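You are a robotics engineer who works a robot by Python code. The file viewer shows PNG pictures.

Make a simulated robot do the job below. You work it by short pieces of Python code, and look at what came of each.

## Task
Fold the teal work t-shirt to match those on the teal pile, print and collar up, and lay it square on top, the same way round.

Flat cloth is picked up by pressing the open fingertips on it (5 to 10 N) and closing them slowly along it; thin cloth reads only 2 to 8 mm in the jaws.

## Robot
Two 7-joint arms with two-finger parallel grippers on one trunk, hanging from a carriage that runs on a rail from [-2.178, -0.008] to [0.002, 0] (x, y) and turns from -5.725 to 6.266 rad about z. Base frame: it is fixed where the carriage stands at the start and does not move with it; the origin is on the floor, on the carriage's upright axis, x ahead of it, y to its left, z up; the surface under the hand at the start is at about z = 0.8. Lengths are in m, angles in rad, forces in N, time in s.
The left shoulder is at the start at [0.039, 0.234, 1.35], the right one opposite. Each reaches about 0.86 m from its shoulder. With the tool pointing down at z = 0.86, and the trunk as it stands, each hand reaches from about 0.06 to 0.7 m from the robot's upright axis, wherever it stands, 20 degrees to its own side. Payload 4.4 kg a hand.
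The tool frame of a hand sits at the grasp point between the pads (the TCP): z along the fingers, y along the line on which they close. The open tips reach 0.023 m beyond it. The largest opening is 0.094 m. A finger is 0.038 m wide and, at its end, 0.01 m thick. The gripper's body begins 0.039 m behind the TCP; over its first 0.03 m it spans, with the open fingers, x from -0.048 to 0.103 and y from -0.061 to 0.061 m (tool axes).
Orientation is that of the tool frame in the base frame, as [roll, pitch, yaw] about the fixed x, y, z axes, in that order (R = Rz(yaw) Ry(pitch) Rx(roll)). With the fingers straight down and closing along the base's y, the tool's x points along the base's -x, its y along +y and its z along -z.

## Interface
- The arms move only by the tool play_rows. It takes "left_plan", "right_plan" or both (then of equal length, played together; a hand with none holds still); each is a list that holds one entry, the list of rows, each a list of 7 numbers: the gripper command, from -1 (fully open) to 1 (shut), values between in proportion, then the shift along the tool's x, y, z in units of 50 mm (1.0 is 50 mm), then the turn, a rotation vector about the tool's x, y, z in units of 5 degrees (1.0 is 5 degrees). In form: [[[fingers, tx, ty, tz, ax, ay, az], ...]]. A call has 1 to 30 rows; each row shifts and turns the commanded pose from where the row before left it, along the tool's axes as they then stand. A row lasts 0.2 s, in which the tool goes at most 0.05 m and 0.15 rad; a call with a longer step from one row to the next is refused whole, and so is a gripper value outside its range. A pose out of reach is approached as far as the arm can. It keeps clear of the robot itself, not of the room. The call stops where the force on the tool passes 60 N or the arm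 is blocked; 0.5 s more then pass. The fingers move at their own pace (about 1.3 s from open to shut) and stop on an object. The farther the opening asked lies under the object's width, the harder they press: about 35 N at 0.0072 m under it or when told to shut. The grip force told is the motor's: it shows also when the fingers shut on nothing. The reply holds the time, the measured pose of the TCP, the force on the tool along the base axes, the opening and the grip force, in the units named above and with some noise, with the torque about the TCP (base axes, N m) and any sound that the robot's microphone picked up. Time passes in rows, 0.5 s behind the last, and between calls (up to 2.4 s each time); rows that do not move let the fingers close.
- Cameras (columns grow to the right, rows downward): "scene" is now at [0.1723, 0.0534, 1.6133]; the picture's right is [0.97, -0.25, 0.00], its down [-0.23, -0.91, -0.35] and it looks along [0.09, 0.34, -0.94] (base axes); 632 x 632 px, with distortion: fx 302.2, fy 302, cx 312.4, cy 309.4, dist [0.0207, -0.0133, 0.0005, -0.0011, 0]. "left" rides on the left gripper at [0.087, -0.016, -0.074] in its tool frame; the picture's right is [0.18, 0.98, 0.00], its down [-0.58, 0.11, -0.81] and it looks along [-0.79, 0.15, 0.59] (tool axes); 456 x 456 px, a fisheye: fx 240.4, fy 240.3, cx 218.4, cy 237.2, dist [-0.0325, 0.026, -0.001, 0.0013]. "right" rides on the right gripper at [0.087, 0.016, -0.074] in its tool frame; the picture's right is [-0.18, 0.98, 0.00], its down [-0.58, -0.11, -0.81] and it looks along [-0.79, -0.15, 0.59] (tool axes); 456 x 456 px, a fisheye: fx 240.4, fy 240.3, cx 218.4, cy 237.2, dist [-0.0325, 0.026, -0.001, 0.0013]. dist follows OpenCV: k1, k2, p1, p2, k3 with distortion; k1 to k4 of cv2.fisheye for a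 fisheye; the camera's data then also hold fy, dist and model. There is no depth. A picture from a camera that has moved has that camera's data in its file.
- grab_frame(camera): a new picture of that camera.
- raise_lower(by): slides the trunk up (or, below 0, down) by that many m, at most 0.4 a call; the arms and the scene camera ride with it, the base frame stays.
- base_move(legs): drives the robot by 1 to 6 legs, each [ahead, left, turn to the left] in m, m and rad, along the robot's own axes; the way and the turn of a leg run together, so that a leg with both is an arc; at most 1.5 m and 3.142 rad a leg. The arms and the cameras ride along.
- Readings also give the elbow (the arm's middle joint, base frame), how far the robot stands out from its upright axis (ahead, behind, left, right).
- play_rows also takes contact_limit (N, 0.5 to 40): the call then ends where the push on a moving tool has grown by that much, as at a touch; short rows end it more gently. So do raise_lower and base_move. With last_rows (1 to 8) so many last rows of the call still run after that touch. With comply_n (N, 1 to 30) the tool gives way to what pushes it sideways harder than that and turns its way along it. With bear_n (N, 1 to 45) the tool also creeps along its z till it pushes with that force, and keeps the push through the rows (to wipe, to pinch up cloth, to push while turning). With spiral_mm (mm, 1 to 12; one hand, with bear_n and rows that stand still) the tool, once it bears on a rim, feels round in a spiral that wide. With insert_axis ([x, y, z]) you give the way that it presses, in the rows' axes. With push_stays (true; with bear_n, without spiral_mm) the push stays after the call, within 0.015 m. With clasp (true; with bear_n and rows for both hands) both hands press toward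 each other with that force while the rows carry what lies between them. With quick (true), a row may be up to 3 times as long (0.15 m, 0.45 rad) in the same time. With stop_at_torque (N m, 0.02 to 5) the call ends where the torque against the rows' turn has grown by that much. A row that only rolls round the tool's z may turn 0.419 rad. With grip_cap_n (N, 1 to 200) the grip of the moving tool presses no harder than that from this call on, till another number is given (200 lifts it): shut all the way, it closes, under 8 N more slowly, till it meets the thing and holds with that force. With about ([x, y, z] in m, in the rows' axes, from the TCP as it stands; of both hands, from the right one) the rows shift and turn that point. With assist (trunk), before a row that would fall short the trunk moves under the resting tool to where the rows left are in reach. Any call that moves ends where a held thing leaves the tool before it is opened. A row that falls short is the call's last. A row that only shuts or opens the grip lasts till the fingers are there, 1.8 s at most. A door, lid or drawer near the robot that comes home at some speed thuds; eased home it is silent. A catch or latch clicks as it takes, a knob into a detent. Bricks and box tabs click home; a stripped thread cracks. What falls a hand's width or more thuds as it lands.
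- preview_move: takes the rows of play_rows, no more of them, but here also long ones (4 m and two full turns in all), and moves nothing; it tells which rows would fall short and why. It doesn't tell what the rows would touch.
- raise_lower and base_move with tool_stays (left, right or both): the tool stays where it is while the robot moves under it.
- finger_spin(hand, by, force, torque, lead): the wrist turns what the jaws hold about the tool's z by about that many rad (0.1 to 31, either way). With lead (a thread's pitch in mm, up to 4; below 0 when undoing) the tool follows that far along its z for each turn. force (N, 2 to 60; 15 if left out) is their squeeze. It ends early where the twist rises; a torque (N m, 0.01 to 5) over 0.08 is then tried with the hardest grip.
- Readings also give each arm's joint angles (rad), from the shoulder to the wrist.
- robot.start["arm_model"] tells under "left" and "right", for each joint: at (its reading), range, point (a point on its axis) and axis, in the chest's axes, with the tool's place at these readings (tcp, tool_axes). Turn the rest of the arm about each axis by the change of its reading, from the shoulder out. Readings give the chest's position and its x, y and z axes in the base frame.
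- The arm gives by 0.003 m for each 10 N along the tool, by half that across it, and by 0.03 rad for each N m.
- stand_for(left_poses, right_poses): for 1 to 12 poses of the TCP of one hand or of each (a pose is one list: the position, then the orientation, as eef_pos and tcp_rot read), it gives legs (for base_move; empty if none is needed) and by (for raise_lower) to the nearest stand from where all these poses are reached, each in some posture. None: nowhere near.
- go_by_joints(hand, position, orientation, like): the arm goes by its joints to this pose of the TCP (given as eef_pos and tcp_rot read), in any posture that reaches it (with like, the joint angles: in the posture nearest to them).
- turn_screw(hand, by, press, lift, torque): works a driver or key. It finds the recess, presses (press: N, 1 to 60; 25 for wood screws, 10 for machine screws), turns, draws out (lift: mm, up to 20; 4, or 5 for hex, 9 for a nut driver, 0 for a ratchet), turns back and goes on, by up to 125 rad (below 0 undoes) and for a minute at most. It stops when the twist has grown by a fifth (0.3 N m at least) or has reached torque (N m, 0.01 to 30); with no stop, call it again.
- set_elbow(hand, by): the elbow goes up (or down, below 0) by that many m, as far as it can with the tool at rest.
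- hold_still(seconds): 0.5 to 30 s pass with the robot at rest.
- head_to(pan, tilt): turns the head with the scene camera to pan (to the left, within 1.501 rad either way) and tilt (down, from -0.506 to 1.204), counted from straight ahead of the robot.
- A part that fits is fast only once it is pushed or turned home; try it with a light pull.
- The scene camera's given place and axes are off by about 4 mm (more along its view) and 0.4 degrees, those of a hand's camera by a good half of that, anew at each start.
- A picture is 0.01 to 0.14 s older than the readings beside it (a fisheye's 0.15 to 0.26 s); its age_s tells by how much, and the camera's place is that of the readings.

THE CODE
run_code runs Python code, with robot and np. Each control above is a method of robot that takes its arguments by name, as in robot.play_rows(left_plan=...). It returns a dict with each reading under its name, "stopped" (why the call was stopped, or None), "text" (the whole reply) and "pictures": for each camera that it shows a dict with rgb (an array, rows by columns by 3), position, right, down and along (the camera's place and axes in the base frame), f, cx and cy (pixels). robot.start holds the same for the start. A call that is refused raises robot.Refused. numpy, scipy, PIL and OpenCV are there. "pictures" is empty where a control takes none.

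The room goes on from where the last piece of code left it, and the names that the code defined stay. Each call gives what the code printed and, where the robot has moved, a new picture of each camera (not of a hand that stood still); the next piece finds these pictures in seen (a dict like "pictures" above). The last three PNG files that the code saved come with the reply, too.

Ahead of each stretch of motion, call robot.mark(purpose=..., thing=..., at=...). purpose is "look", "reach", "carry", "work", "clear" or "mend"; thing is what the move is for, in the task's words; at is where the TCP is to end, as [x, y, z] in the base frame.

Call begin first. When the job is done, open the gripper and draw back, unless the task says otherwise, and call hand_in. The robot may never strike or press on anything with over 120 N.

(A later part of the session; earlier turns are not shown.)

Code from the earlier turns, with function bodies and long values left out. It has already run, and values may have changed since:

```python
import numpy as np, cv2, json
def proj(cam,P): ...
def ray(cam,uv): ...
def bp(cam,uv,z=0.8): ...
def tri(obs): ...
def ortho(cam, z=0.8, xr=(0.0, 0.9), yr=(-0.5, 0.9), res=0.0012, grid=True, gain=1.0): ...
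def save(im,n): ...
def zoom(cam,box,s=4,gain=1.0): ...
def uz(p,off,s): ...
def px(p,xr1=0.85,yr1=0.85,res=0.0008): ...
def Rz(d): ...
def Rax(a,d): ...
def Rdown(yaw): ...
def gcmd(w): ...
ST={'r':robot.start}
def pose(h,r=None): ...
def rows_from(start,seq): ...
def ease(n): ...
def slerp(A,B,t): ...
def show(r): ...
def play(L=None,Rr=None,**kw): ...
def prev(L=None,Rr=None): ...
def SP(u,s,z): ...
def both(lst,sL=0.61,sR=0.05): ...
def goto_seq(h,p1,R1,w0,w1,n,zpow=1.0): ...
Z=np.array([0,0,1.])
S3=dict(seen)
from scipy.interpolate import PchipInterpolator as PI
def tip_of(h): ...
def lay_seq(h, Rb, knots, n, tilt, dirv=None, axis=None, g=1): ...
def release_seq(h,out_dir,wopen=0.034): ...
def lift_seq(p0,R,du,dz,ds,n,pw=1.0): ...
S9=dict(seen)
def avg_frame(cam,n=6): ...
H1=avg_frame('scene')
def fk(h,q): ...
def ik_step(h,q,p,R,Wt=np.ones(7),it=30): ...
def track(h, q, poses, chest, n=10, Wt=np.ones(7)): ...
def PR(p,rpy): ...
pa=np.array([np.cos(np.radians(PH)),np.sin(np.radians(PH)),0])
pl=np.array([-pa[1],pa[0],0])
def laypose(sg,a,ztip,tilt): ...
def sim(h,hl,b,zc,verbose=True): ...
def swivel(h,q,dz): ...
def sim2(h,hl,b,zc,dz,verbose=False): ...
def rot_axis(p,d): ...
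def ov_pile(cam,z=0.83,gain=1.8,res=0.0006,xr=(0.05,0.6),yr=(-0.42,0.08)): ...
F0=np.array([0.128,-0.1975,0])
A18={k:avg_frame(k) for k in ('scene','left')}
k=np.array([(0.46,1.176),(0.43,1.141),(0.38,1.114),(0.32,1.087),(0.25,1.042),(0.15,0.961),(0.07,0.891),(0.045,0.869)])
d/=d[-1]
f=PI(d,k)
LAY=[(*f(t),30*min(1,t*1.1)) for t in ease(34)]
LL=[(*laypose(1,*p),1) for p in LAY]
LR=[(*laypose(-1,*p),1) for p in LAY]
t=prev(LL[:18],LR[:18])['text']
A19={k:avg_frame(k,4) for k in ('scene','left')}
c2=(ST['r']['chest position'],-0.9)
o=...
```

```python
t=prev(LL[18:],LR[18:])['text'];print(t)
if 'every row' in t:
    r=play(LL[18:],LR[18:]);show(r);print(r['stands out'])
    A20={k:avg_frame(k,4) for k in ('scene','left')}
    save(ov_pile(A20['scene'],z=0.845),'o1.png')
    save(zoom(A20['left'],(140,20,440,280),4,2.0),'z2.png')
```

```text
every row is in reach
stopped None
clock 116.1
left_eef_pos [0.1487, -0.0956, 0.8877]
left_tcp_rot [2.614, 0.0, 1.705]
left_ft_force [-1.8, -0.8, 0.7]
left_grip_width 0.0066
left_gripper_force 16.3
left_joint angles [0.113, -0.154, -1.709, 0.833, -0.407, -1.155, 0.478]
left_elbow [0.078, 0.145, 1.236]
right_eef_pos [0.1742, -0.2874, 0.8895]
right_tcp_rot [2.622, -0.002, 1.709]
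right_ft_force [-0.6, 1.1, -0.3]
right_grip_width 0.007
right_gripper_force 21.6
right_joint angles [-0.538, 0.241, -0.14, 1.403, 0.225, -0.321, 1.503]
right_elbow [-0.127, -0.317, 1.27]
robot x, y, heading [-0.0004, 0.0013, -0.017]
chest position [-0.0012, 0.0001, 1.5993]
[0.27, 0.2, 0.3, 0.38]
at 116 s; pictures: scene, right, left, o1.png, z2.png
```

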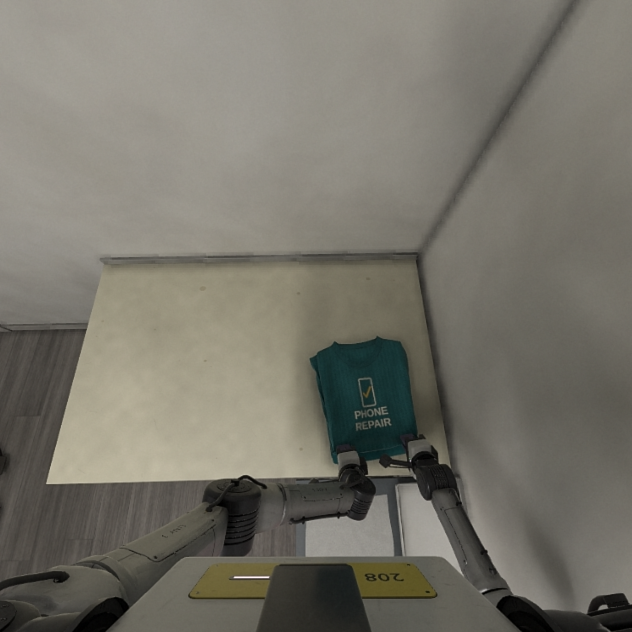

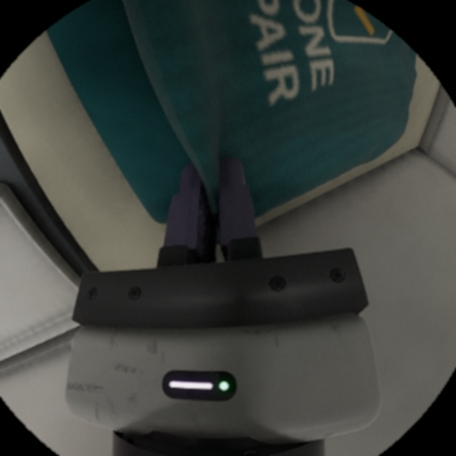

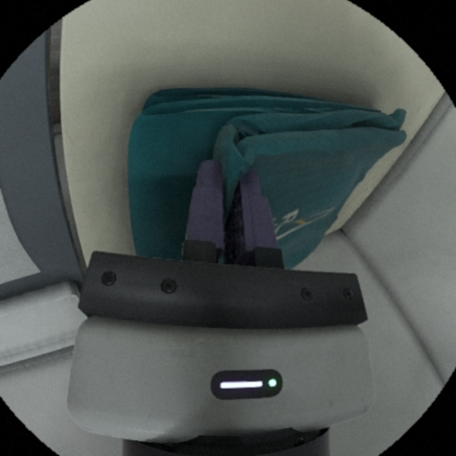

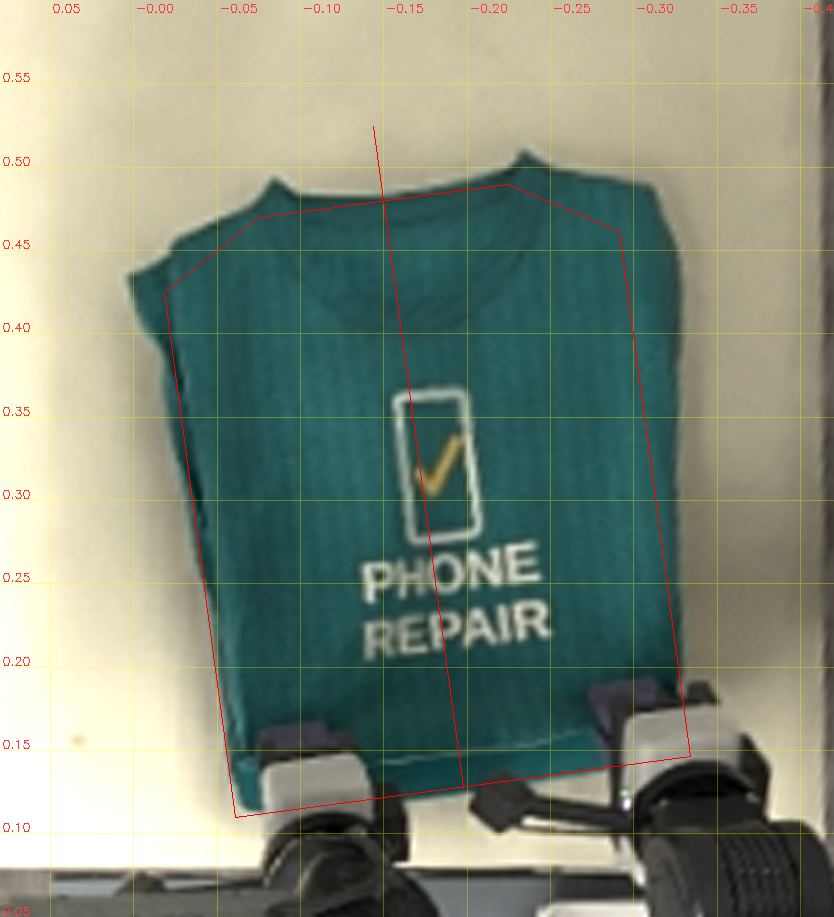

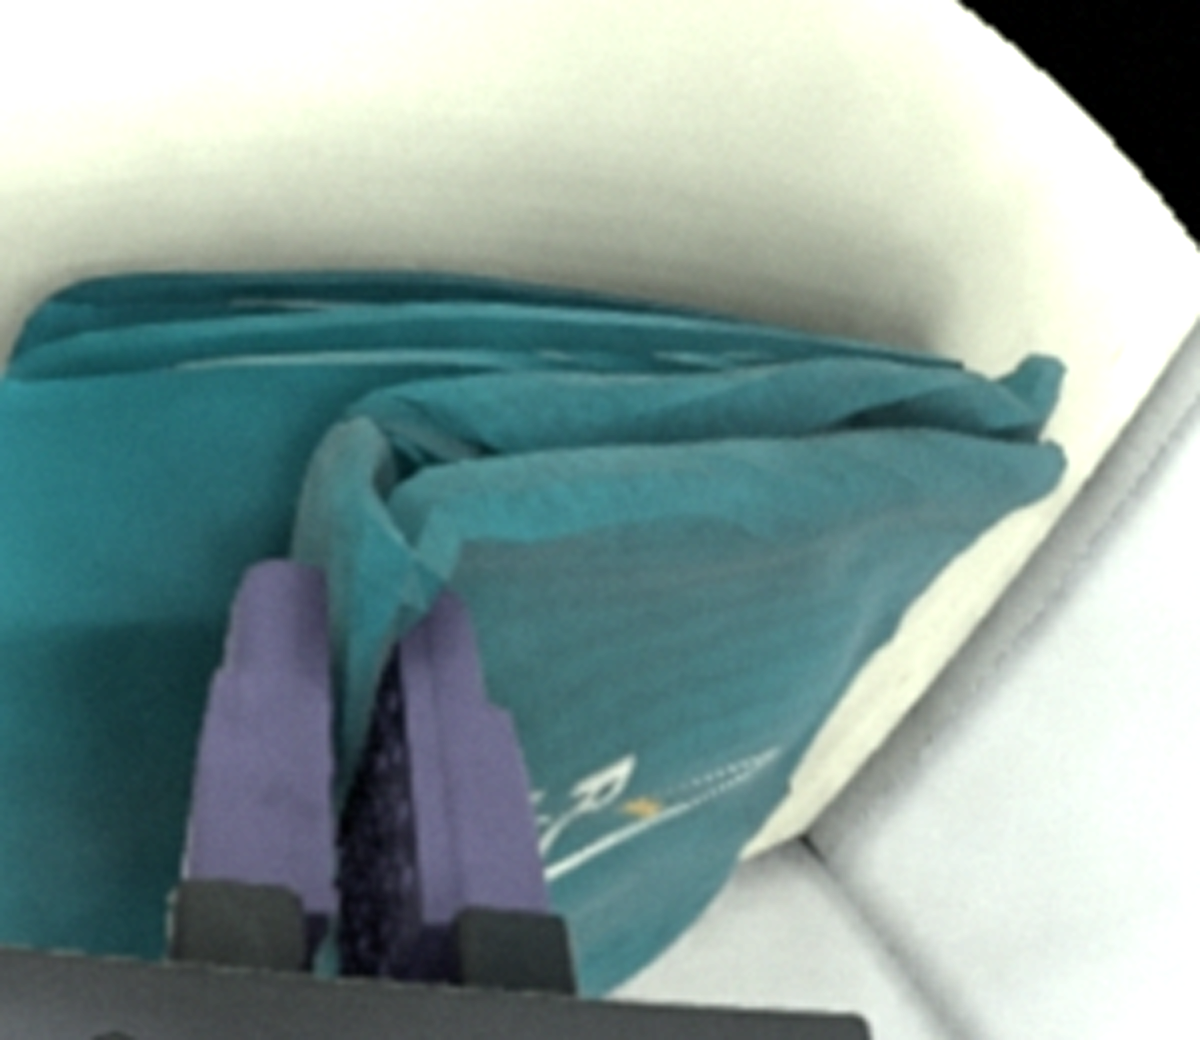

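```python
L=[];Rr=[]
for t in ease(5):
    a=0.045+(0.022-0.045)*t;z=0.869+(0.855-0.869)*t**1.3
    p,R=laypose(1,a-0.0015*t,z,30);L.append((p+pl*0.002*t,R,1))
    p,R=laypose(-1,a+0.0015*t,z,30);Rr.append((p+pl*0.002*t,R,1))
t=prev(L,Rr)['text'];print(t)
if 'every row' in t:
    r=play(L,Rr);show(r)
    A21={k:avg_frame(k,4) for k in ('scene','left','right')}
    save(ov_pile(A21['scene'],z=0.845),'o1.png')
    save(zoom(A21['left'],(140,20,440,280),4,2.0),'z2.png')
    save(zoom(A21['right'],(140,0,440,280),4,2.4),'z3.png')
```

```text
left hand would fall short: row 1, 2, 3, 4, 5 (row 1: the arm would meet the robot's body; short by 0.004 m and 0.0 rad; the last pose is in reach with the trunk moved by -0.05 m; with assist the robot looks for a place from which the rows are in reach)
at 116 s; pictures: scene
```

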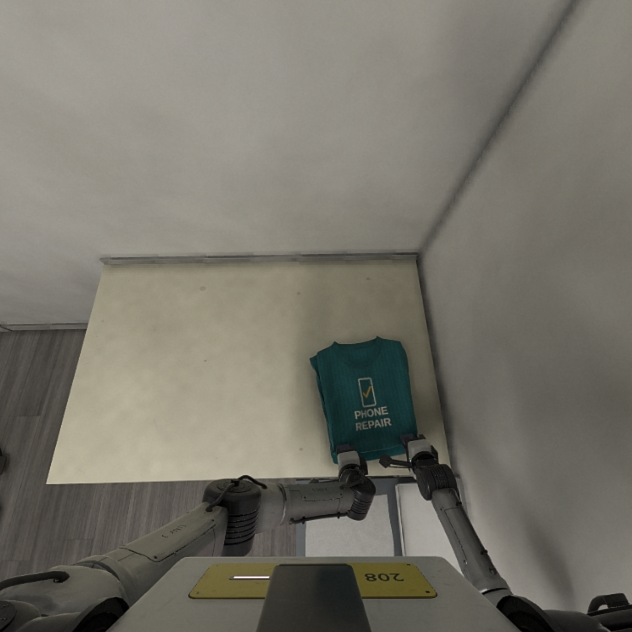

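```python
cp=np.array(ST['r']['chest position'])
for dz in (0.05,0.08,0.11):
  for hand,sg in (('right',-1),('left',1)):
    c2=(cp-Z*dz,-0.9)
    o=track(hand,ST['r'][hand+'_joint angles'],[pose(hand),laypose(sg,0.021,0.855,30),laypose(sg,-0.012,0.905,30)],c2,8)
    print(dz,hand,[x[1].round(3).tolist() for x in o],[round(float(x[0][1]),2) for x in o])
```

```text
0.05 right [[-0.157, -0.322, 1.238], [-0.164, -0.323, 1.243], [-0.209, -0.33, 1.279]] [0.25, 0.25, 0.27]
0.05 left [[0.087, 0.182, 1.18], [0.072, 0.17, 1.18], [0.06, 0.188, 1.177]] [-0.05, -0.09, -0.04]
0.08 right [[-0.172, -0.325, 1.219], [-0.18, -0.325, 1.225], [-0.222, -0.333, 1.263]] [0.26, 0.26, 0.28]
0.08 left [[0.091, 0.197, 1.148], [0.076, 0.186, 1.148], [0.063, 0.197, 1.146]] [-0.01, -0.04, -0.01]
0.11 right [[-0.184, -0.328, 1.199], [-0.194, -0.328, 1.206], [-0.233, -0.335, 1.246]] [0.26, 0.27, 0.28]
0.11 left [[0.095, 0.207, 1.118], [0.08, 0.197, 1.117], [0.066, 0.203, 1.115]] [0.01, -0.01, 0.0]
at 116 s; pictures: none, as the robot has not moved
```

```python
im=zoom(H1,(0,0,632,632),1.5,1.3).copy()
for P in [(-0.13,-0.43,1.27),(-0.22,-0.43,1.26),(-0.3,-0.43,1.26),(-0.22,-0.43,1.15),(-0.3,-0.43,1.15),(-0.22,-0.43,1.35)]:
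    u=proj(H1,np.array(P));print(P,u);cv2.circle(im,(int(u[0]*1.5),int(u[1]*1.5)),6,(255,0,0),2)
save(im,'z1.png')
ims=[]
for cam in (S3['left'],S9['left']):
    im=zoom(cam,(0,0,456,456),2,1.5).copy()
    for P in [(-0.13,-0.43,1.27),(-0.22,-0.43,1.26),(-0.3,-0.43,1.26),(-0.3,-0.43,1.15)]:
        u=proj(cam,np.array(P));cv2.circle(im,(int(u[0]*2),int(u[1]*2)),4,(255,0,0),1)
    ims.append(im[456:,:456])
save(np.hstack(ims),'z2.png')
```

```text
(-0.13, -0.43, 1.27) [670.8395 294.4389]
(-0.22, -0.43, 1.26) [745.8656 322.0256]
(-0.3, -0.43, 1.26) [-100. -100.]
(-0.22, -0.43, 1.15) [664.4263 363.8329]
(-0.3, -0.43, 1.15) [725.8068 382.0255]
(-0.22, -0.43, 1.35) [-100. -100.]
at 116 s; pictures: z1.png, z2.png
```

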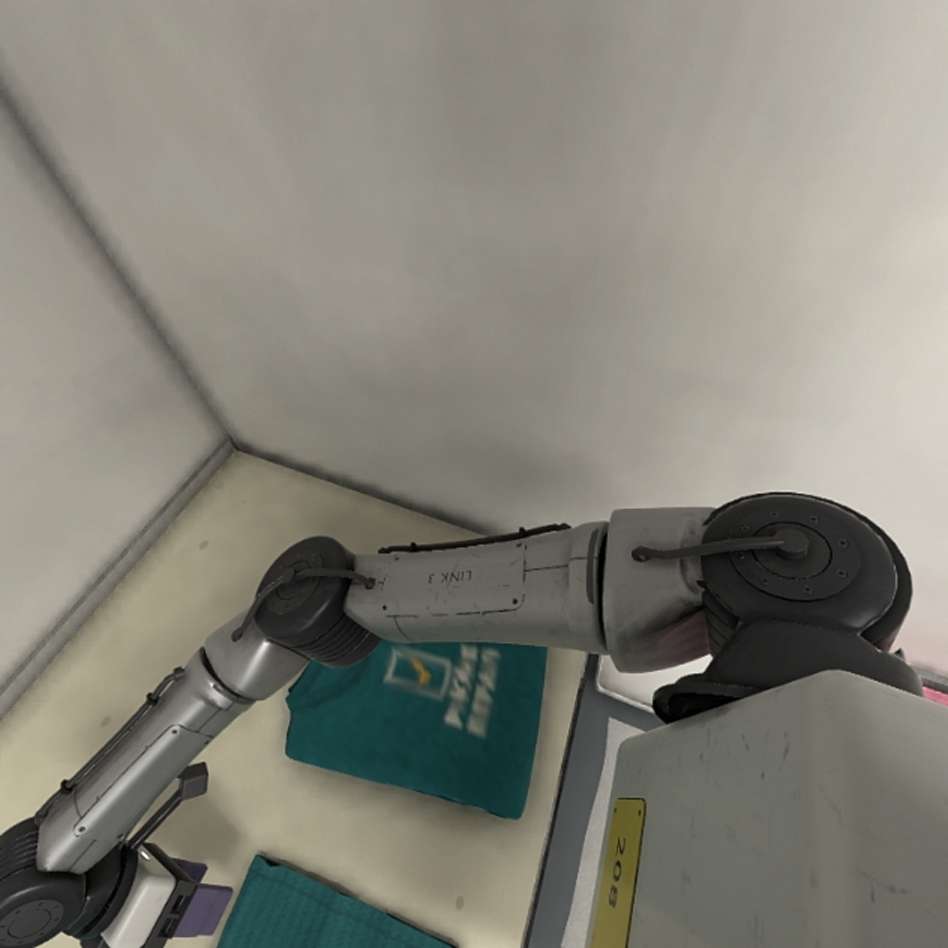

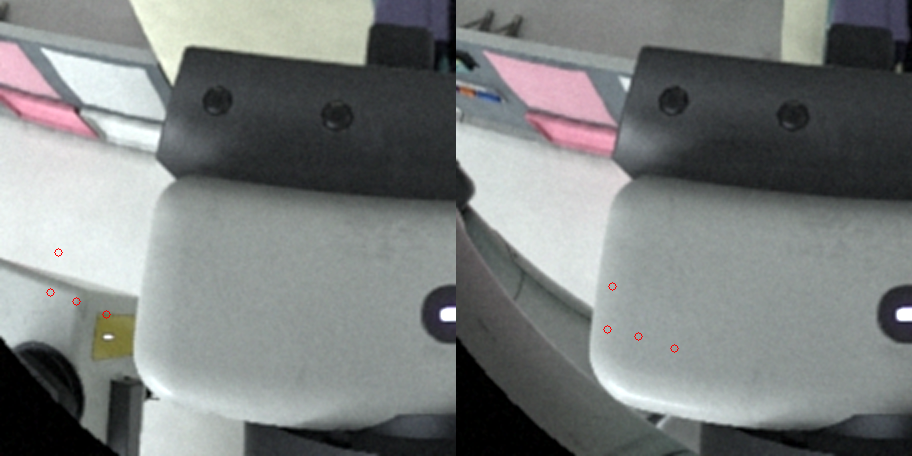

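```python
r=robot.raise_lower(by=-0.08,tool_stays='both');ST['r']=r;show(r);print(r['stands out'])
t=prev(L,Rr)['text'];print(t)
if 'every row' in t:
    r=play(L,Rr);show(r);print(r['stands out'])
    A21={k:avg_frame(k,4) for k in ('scene','left','right')}
    save(ov_pile(A21['scene'],z=0.845),'o1.png')
    save(zoom(A21['left'],(140,20,440,280),4,2.0),'z2.png')
    save(zoom(A21['right'],(140,0,440,280),4,2.4),'z3.png')
```

```text
stopped None
clock 118.1
left_eef_pos [0.1483, -0.0956, 0.8887]
left_tcp_rot [2.616, 0.0, 1.705]
left_ft_force [-2.2, -2.2, -0.5]
left_grip_width 0.0066
left_gripper_force 16.6
left_joint angles [0.155, -0.016, -1.709, 1.288, -0.349, -1.445, 0.351]
left_elbow [0.096, 0.196, 1.15]
right_eef_pos [0.1736, -0.2874, 0.8902]
right_tcp_rot [2.623, 0.0, 1.707]
right_ft_force [-0.6, 0.3, -1.1]
right_grip_width 0.007
right_gripper_force 21.6
right_joint angles [-0.684, 0.265, -0.08, 1.756, 0.185, -0.532, 1.557]
right_elbow [-0.171, -0.327, 1.22]
robot x, y, heading [-0.0004, 0.0013, -0.017]
chest position [-0.0013, 0.0001, 1.5198]
[0.27, 0.24, 0.29, 0.39]
every row is in reach
stopped None
clock 119.7
left_eef_pos [0.1242, -0.0995, 0.8749]
left_tcp_rot [2.613, 0.0, 1.705]
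left_ft_force [1.6, -1.3, 2.0]
left_grip_width 0.007
left_gripper_force 16.8
left_joint angles [0.113, -0.045, -1.728, 1.211, -0.387, -1.417, 0.394]
left_elbow [0.079, 0.185, 1.15]
right_eef_pos [0.1534, -0.2896, 0.8746]
right_tcp_rot [2.613, 0.002, 1.7]
right_ft_force [0.9, 0.1, 1.2]
right_grip_width 0.0073
right_gripper_force 22.3
right_joint angles [-0.705, 0.255, -0.08, 1.695, 0.185, -0.442, 1.546]
right_elbow [-0.178, -0.324, 1.224]
robot x, y, heading [-0.0004, 0.0013, -0.017]
chest position [-0.0011, 0.0001, 1.5204]
[0.27, 0.25, 0.29, 0.39]
at 120 s; pictures: scene, right, left, o1.png, z2.png, z3.png
```

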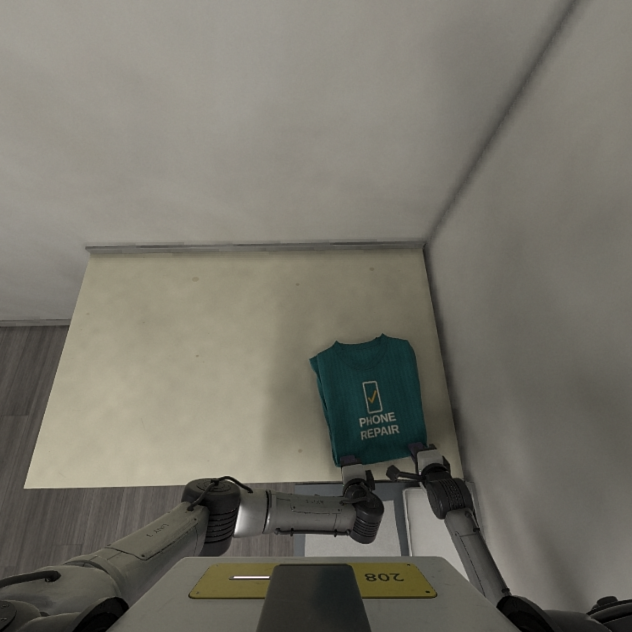

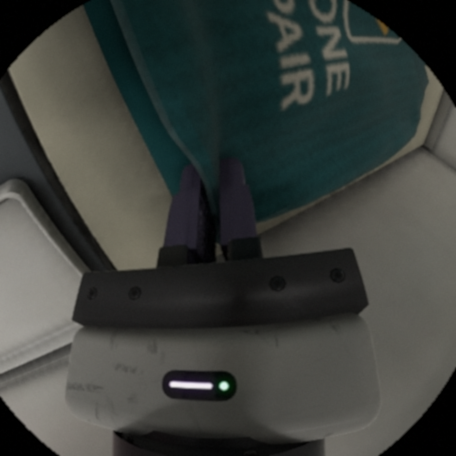

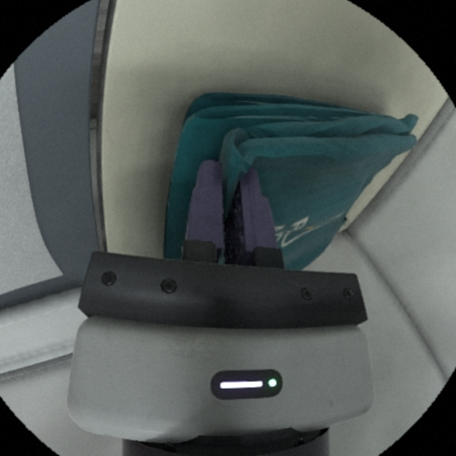

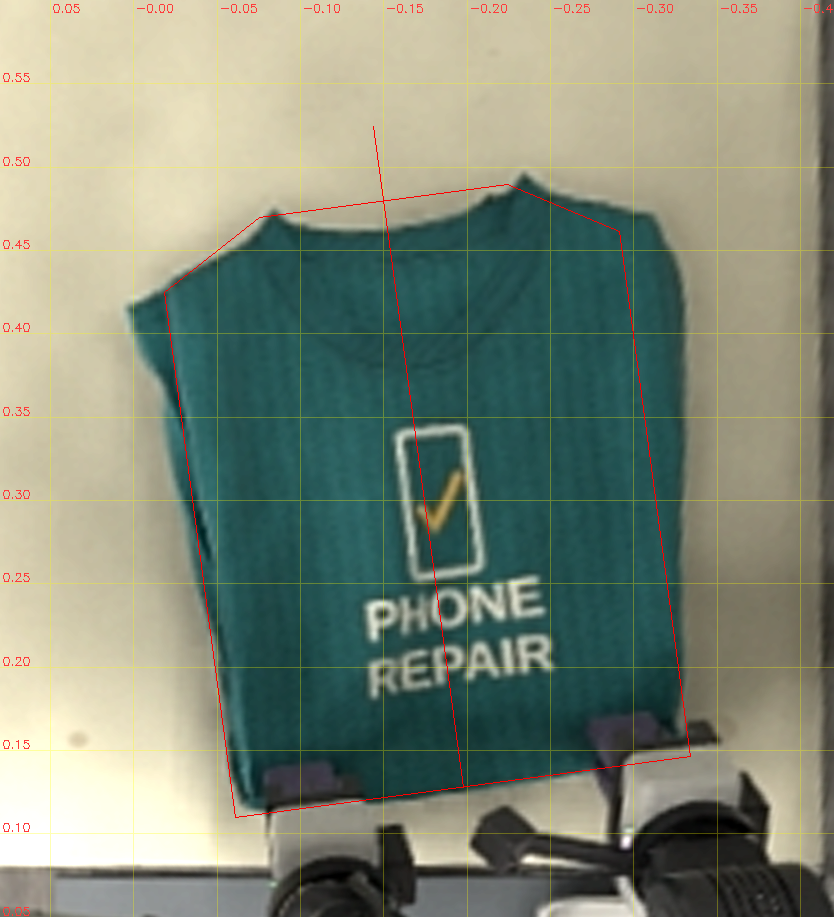

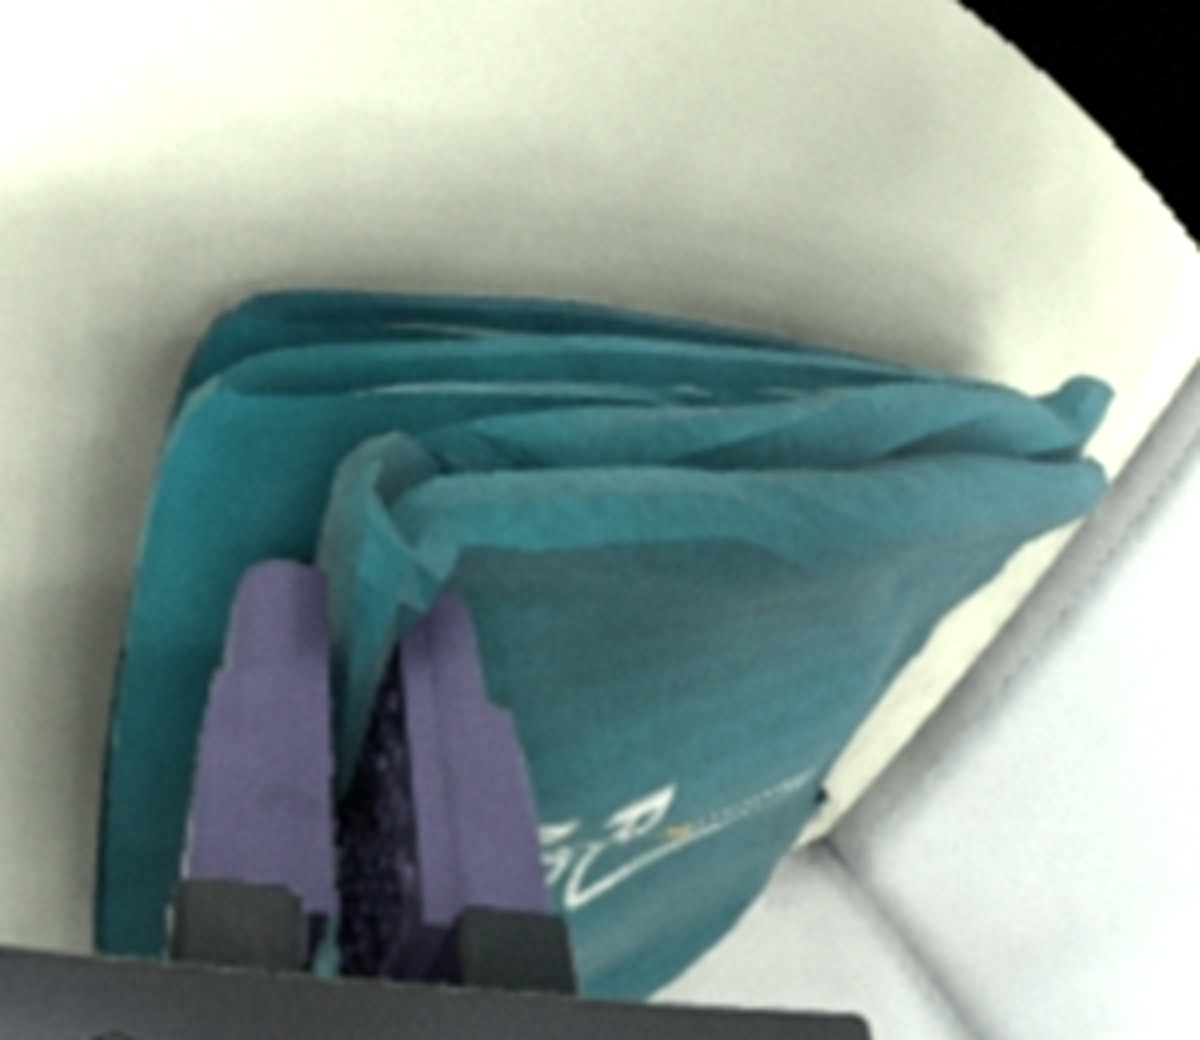

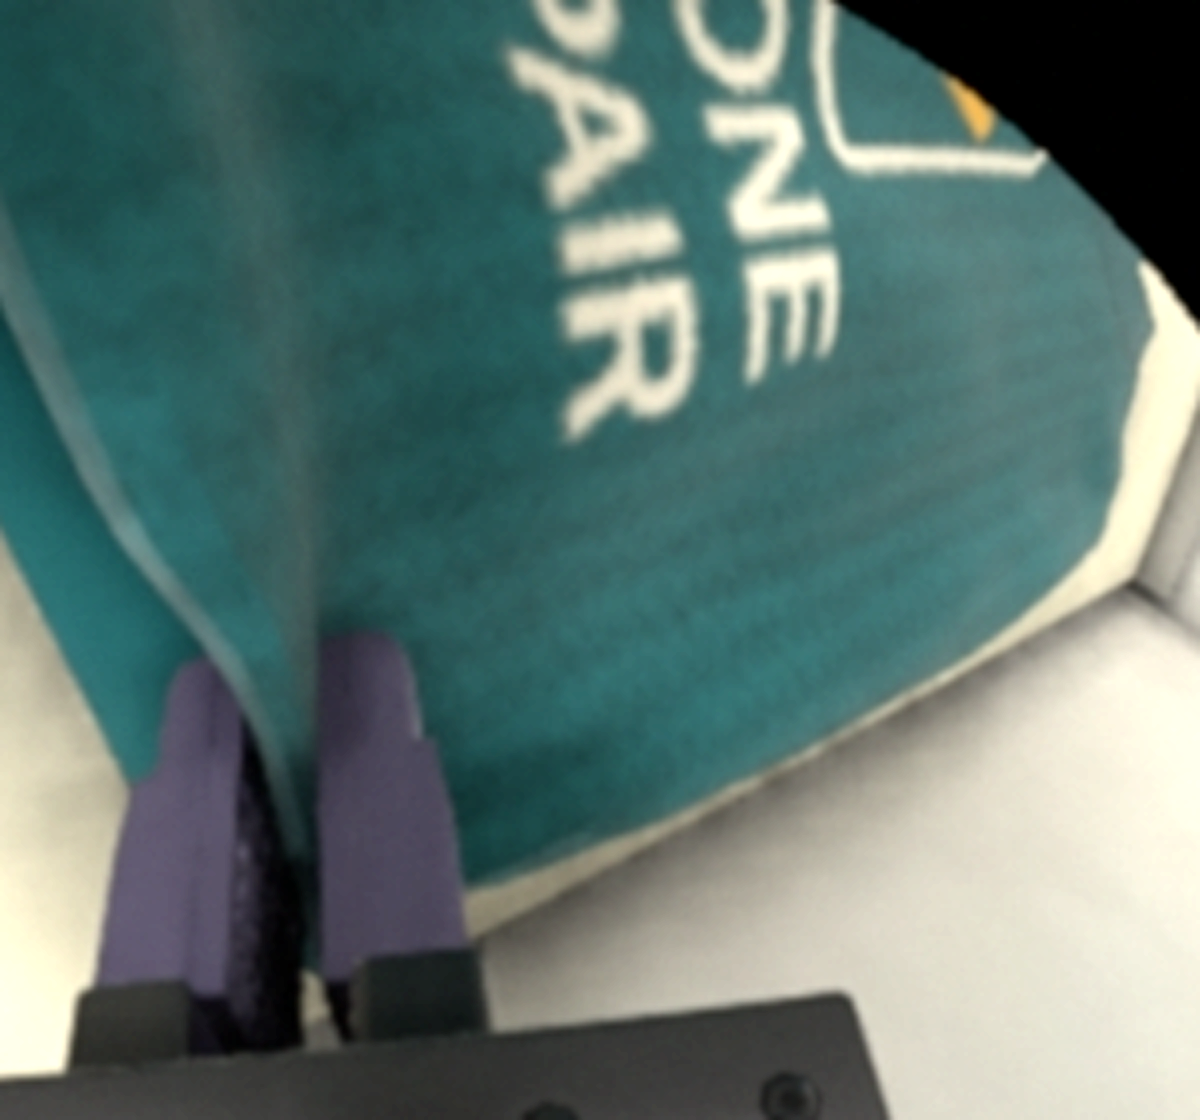

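```python
L=release_seq('left',-pa,0.04);Rr=release_seq('right',-pa,0.04)
t=prev(L,Rr)['text'];print(t)
if 'every row' in t:
    robot.mark(purpose='clear',thing='teal work t-shirt on the pile',at=[float(v) for v in L[-1][0]])
    r=play(L,Rr);show(r);print(r['stands out'])
    A22={k:avg_frame(k,6) for k in ('scene','left','right')}
    save(ov_pile(A22['scene'],z=0.85),'o1.png')
    save(zoom(A22['left'],(140,20,440,280),4,2.0),'z2.png')
    save(zoom(A22['right'],(100,0,440,280),3.5,2.4),'z3.png')
```

```text
every row is in reach
stopped None
clock 126.6
left_eef_pos [0.092, -0.1028, 0.9271]
left_tcp_rot [2.62, 0.0, 1.705]
left_ft_force [-1.0, -1.4, -1.6]
left_grip_width 0.0518
left_gripper_force 0.0
left_joint angles [0.075, -0.009, -1.738, 1.424, -0.421, -1.592, 0.34]
left_elbow [0.064, 0.199, 1.147]
right_eef_pos [0.1208, -0.2944, 0.9269]
right_tcp_rot [2.613, 0.0, 1.7]
right_ft_force [-0.5, 1.0, -0.1]
right_grip_width 0.0522
right_gripper_force 0.1
right_joint angles [-0.864, 0.269, -0.028, 1.904, 0.188, -0.497, 1.55]
right_elbow [-0.221, -0.33, 1.262]
robot x, y, heading [-0.0004, 0.0013, -0.017]
chest position [-0.0014, 0.0001, 1.5203]
[0.27, 0.29, 0.29, 0.4]
at 127 s; pictures: scene, right, left, o1.png, z2.png, z3.png
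```

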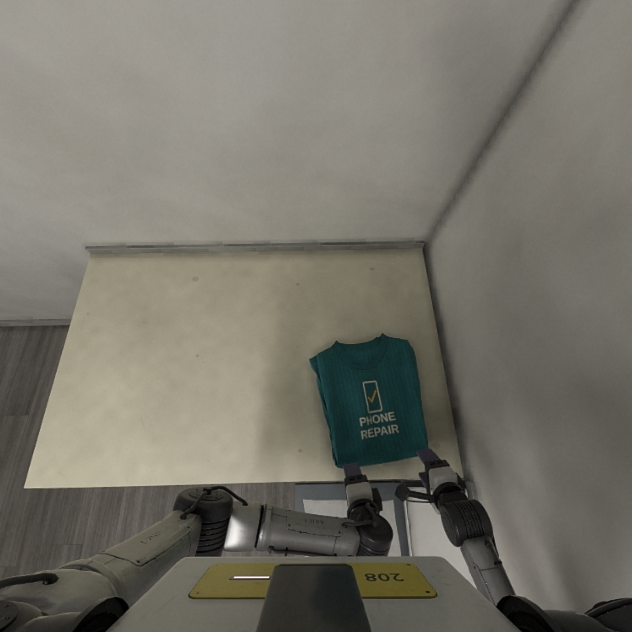

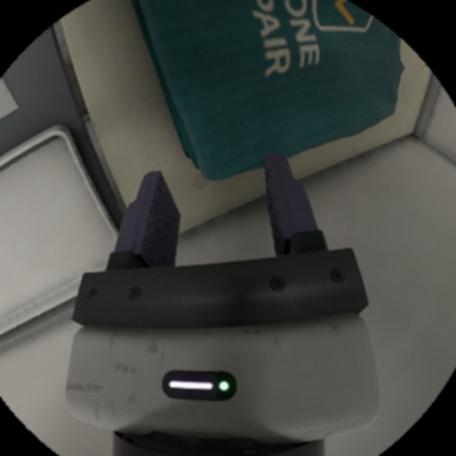

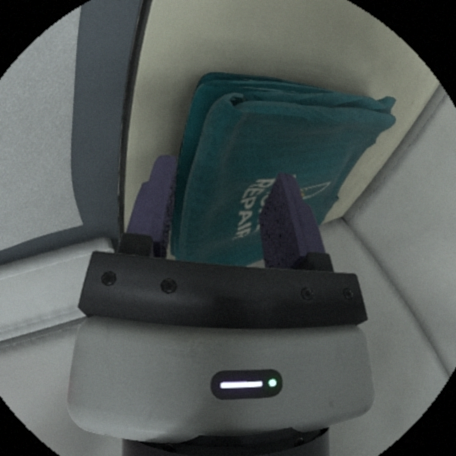

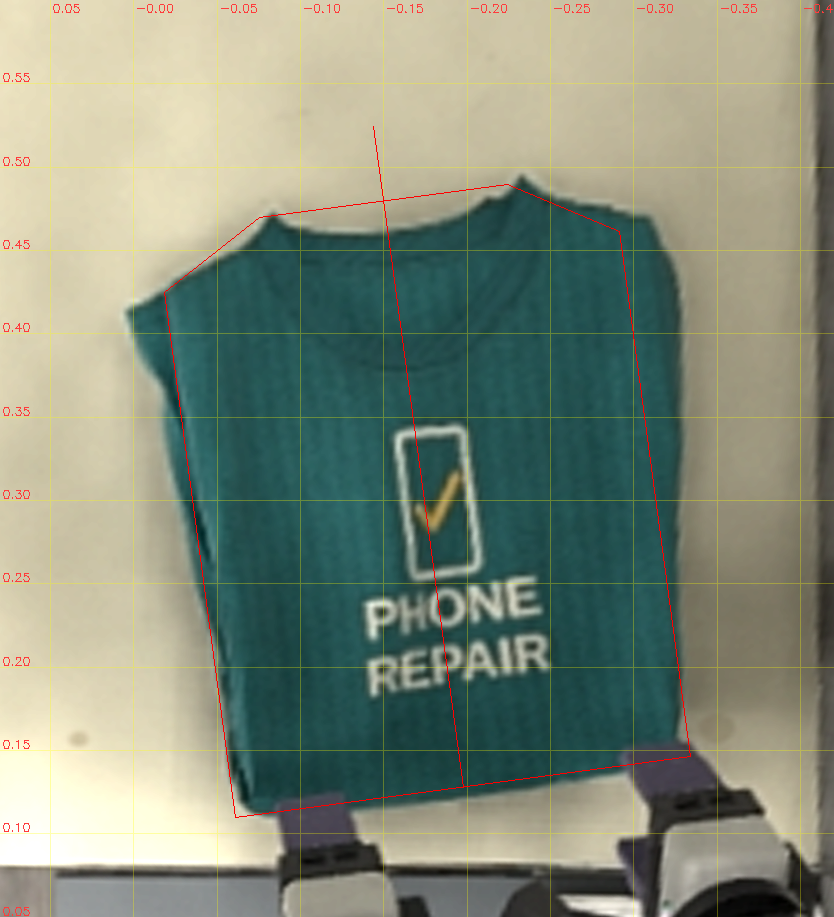

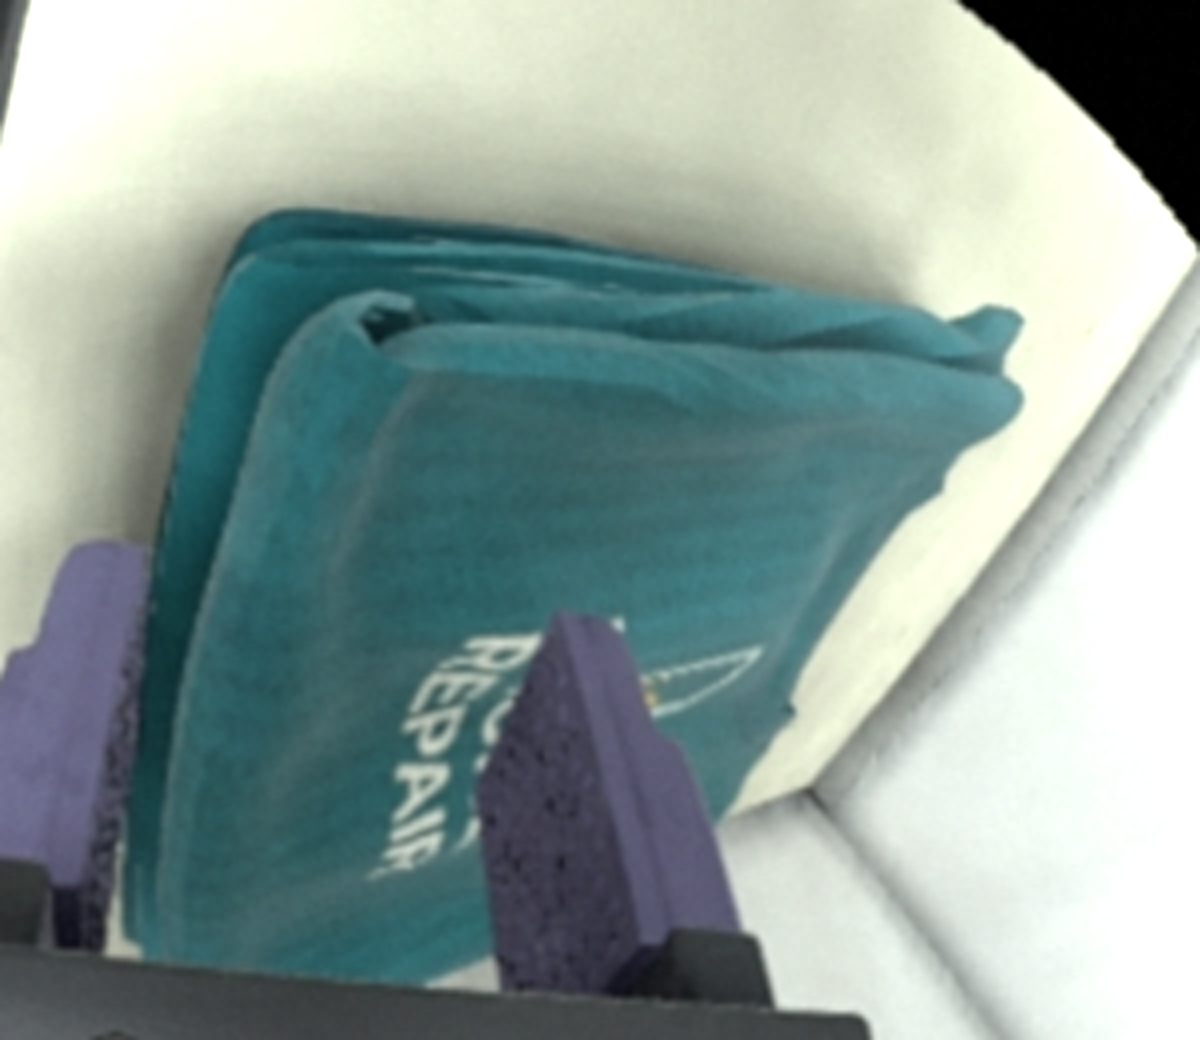

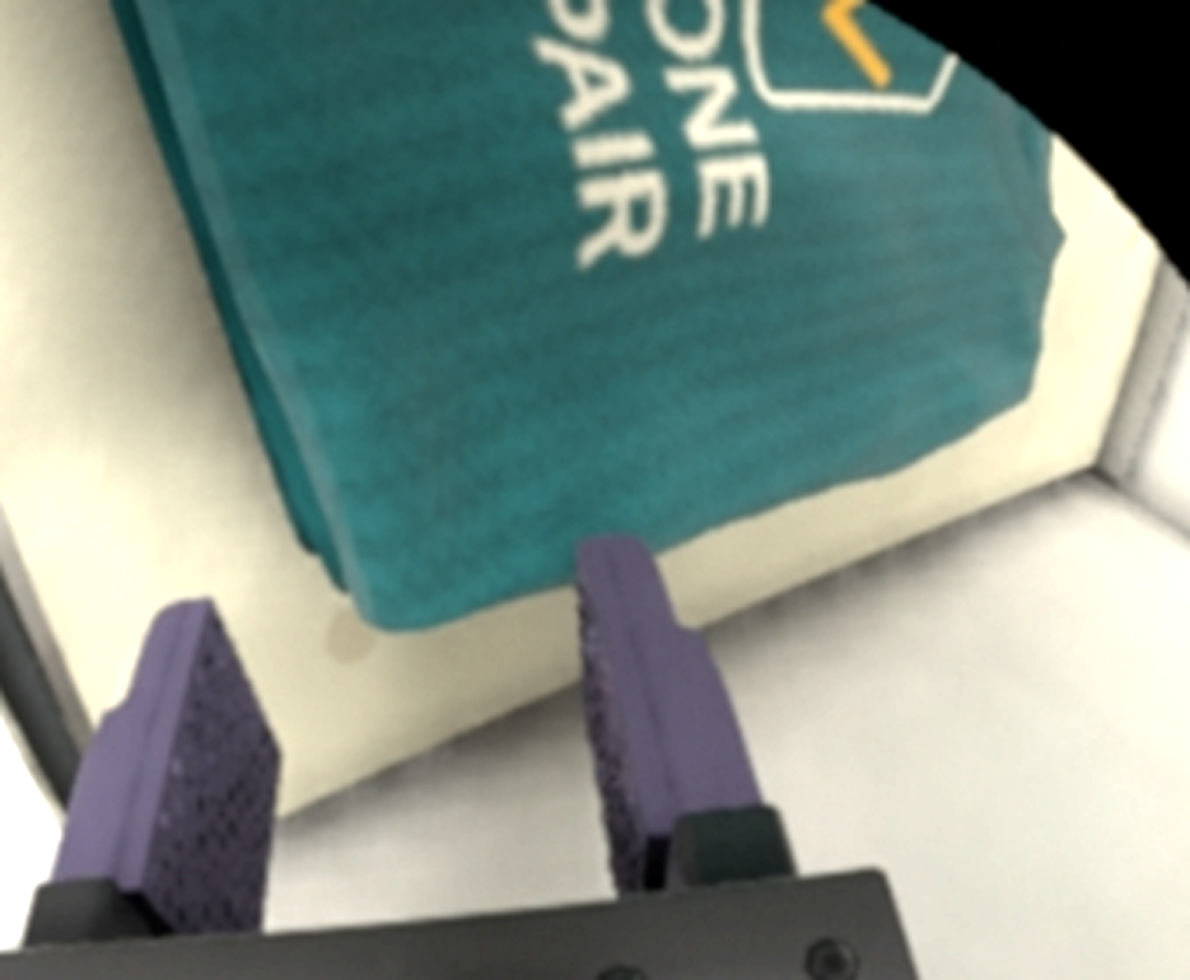

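```python
def pile_ortho(cam,z,res=0.0005,ar=(-0.05,0.42),br=(-0.22,0.22),gain=1.8,outline=True):
    As=np.arange(ar[1],ar[0],-res);Bs=np.arange(br[1],br[0],-res);B,A=np.meshgrid(Bs,As)
    P=F0+A[...,None]*pa+B[...,None]*pl+Z*z
    uv=proj(cam,P).astype(np.float32)
    im=np.clip(cv2.remap(np.ascontiguousarray(cam['rgb']),uv[...,0],uv[...,1],cv2.INTER_CUBIC).astype(float)*gain,0,255).astype(np.uint8)
    return im,As,Bs
def teal(im):
    f=im.astype(float);return (f[...,1]>f[...,0]*1.35)&(f[...,2]>f[...,0]*1.25)
imP,As,Bs=pile_ortho(A18['scene'],0.828);mP=teal(imP)
def report(cam,z=0.848,name='o1.png'):
    im,_,_=pile_ortho(cam,z);m=teal(im)
    for a in (0.03,0.08,0.13,0.18,0.23,0.26,0.29,0.305,0.315):
        i=np.argmin(abs(As-a));w=np.where(m[i])[0];wp=np.where(mP[i])[0]
        print(a,'shirt',Bs[w[0]].round(3),Bs[w[-1]].round(3),'pile',Bs[wp[0]].round(3),Bs[wp[-1]].round(3))
    mm=mP.copy();mm[As>0.37]=0
    print('area',m.sum()*25e-8,mm.sum()*25e-8,'IoU',(m&mm).sum()/(m|mm).sum())
    cs,_=cv2.findContours(mm.astype(np.uint8),cv2.RETR_EXTERNAL,cv2.CHAIN_APPROX_SIMPLE)
    cv2.drawContours(im,[max(cs,key=cv2.contourArea)],-1,(255,0,0),1);save(im,name)
report(A22['scene'])
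save(zoom(A22['scene'],(295,320,445,480),6,2.0),'z1.png')
```

```text
0.03 shirt 0.135 -0.136 pile 0.135 -0.136
0.08 shirt 0.134 -0.141 pile 0.133 -0.135
0.13 shirt 0.138 -0.147 pile 0.134 -0.135
0.18 shirt 0.142 -0.156 pile 0.135 -0.136
0.23 shirt 0.147 -0.161 pile 0.137 -0.139
0.26 shirt 0.144 -0.166 pile 0.138 -0.14
0.29 shirt 0.157 -0.165 pile 0.138 -0.141
0.305 shirt 0.159 -0.161 pile 0.138 -0.141
0.315 shirt 0.144 -0.159 pile 0.136 -0.137
area 0.0921415 0.08472025 IoU 0.8581672239397147
at 127 s; pictures: o1.png, z1.png
```

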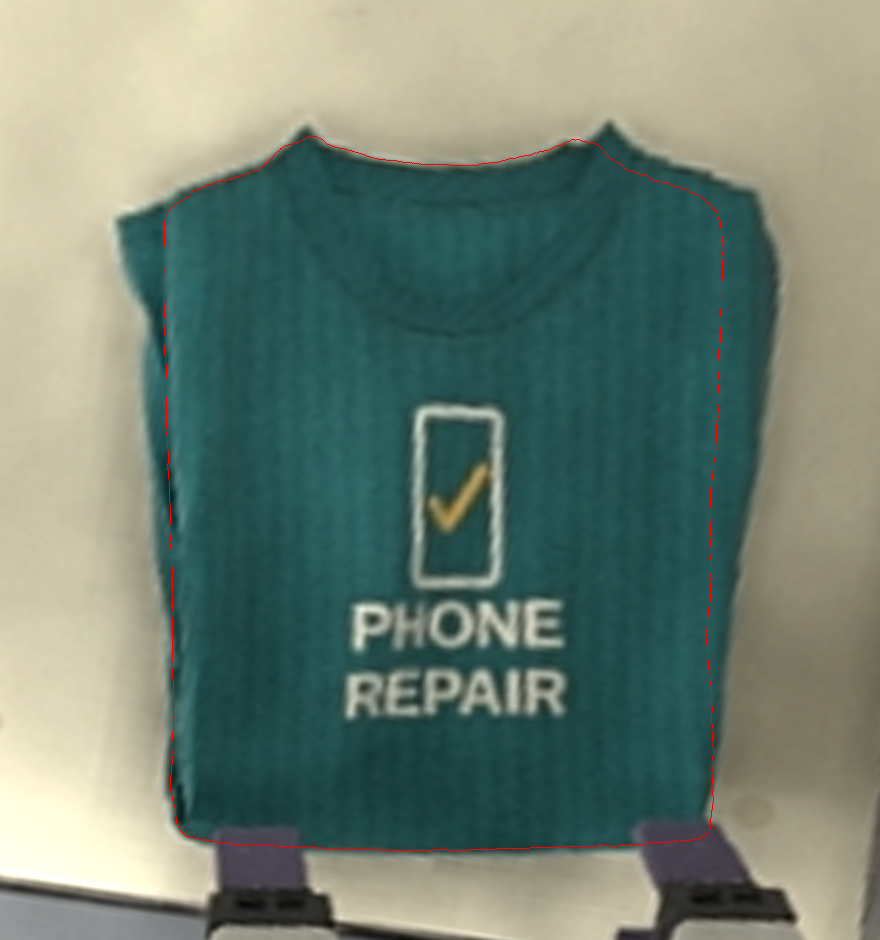

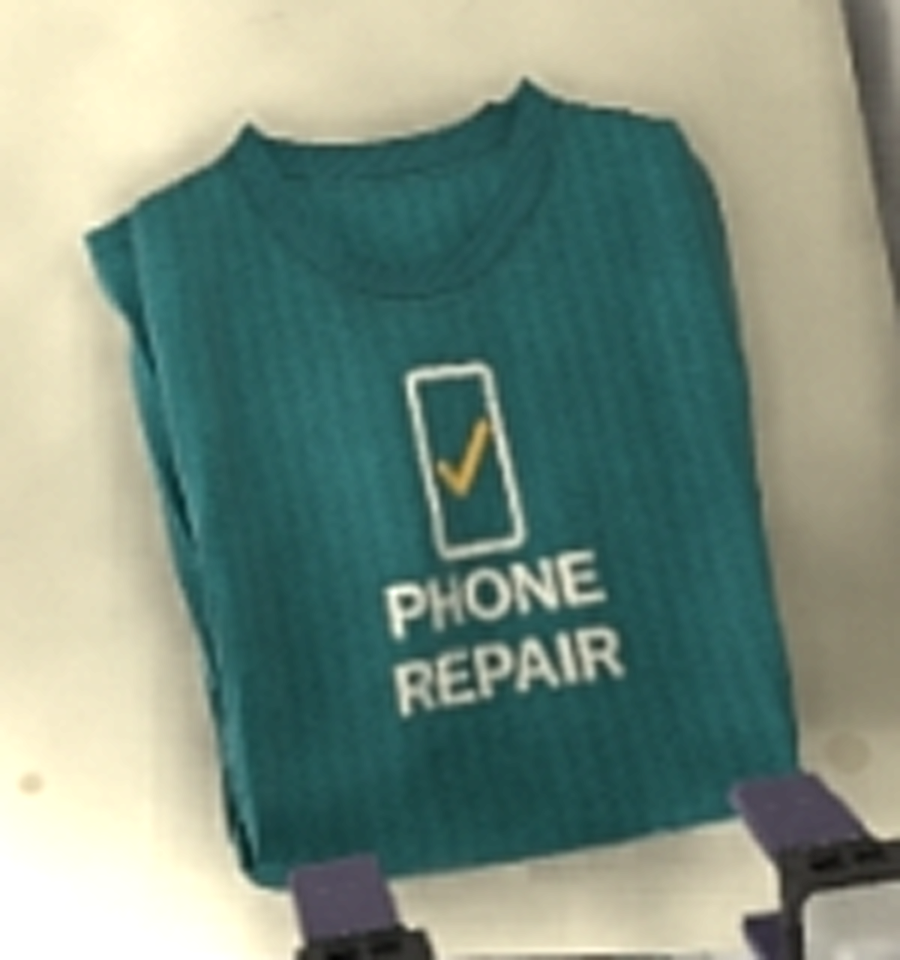

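```python
def pf(p): return np.array([(p-F0)@pa,(p-F0)@pl,p[2]]).round(4)
s,l,rr=A22['scene'],A22['left'],A22['right']
zs=lambda p:uz(p,(295,320),6);zl=lambda p:uz(p,(140,20),4);zr=lambda p:uz(p,(100,0),3.5)
for n,o in [('hem corner',[(s,zs((87,238))),(l,zl((1022,320)))]),('shL',[(s,zs((134,208))),(l,zl((1022,400)))]),('colL',[(s,zs((249,122))),(l,zl((943,488)))]),
            ('icon TL',[(s,zs((411,373))),(l,zl((757,651)))]),('icon TR',[(s,zs((487,367))),(rr,zr((928,106)))]),('icon BR',[(s,zs((521,541))),(rr,zr((770,98)))]),
            ('R end',[(s,zs((622,675))),(rr,zr((582,266)))]),('R start',[(s,zs((402,715))),(l,zl((466,640)))]),('colR',[(s,zs((526,77))),(rr,zr((1064,238)))]),('shR',[(s,zs((676,122))),(rr,zr((1030,398)))]),('bulge',[(s,zs((717,195))),(rr,zr((895,470)))])]:
    p,e=tri(o);print(n,pf(p),e)
```

```text
hem corner [0.3078 0.1611 0.854 ] [array([-0.1, -0. ]), array([-0.1,  0.1])]
shL [0.3166 0.1344 0.8671] [array([ 0.2, -0. ]), array([ 0.2, -0.3])]
colL [0.359  0.0681 0.8446] [array([-0.8, -0.1]), array([-0.7,  1.1])]
icon TL [0.215  0.0137 0.8657] [array([-0.6, -0.2]), array([-0.8,  1. ])]
icon TR [ 0.2127 -0.0287  0.8521] [array([-0.1,  0. ]), array([0.1, 0.3])]
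icon BR [ 0.1289 -0.0252  0.858 ] [array([ 0.1, -0. ]), array([-0. , -0.2])]
R end [ 0.0635 -0.0571  0.8621] [array([ 0.1, -0. ]), array([-0. , -0.2])]
R start [0.0635 0.0507 0.8649] [array([-0.6, -0.4]), array([-1.2,  1.5])]
colR [ 0.3606 -0.0861  0.8443] [array([-0.2,  0. ]), array([0. , 0.3])]
shR [ 0.3208 -0.1545  0.8585] [array([-0.1, -0. ]), array([-0. ,  0.2])]
bulge [ 0.2839 -0.1931  0.8136] [array([3.6, 0.6]), array([ 0.9, -6.5])]
at 127 s; pictures: none, as the robot has not moved
```

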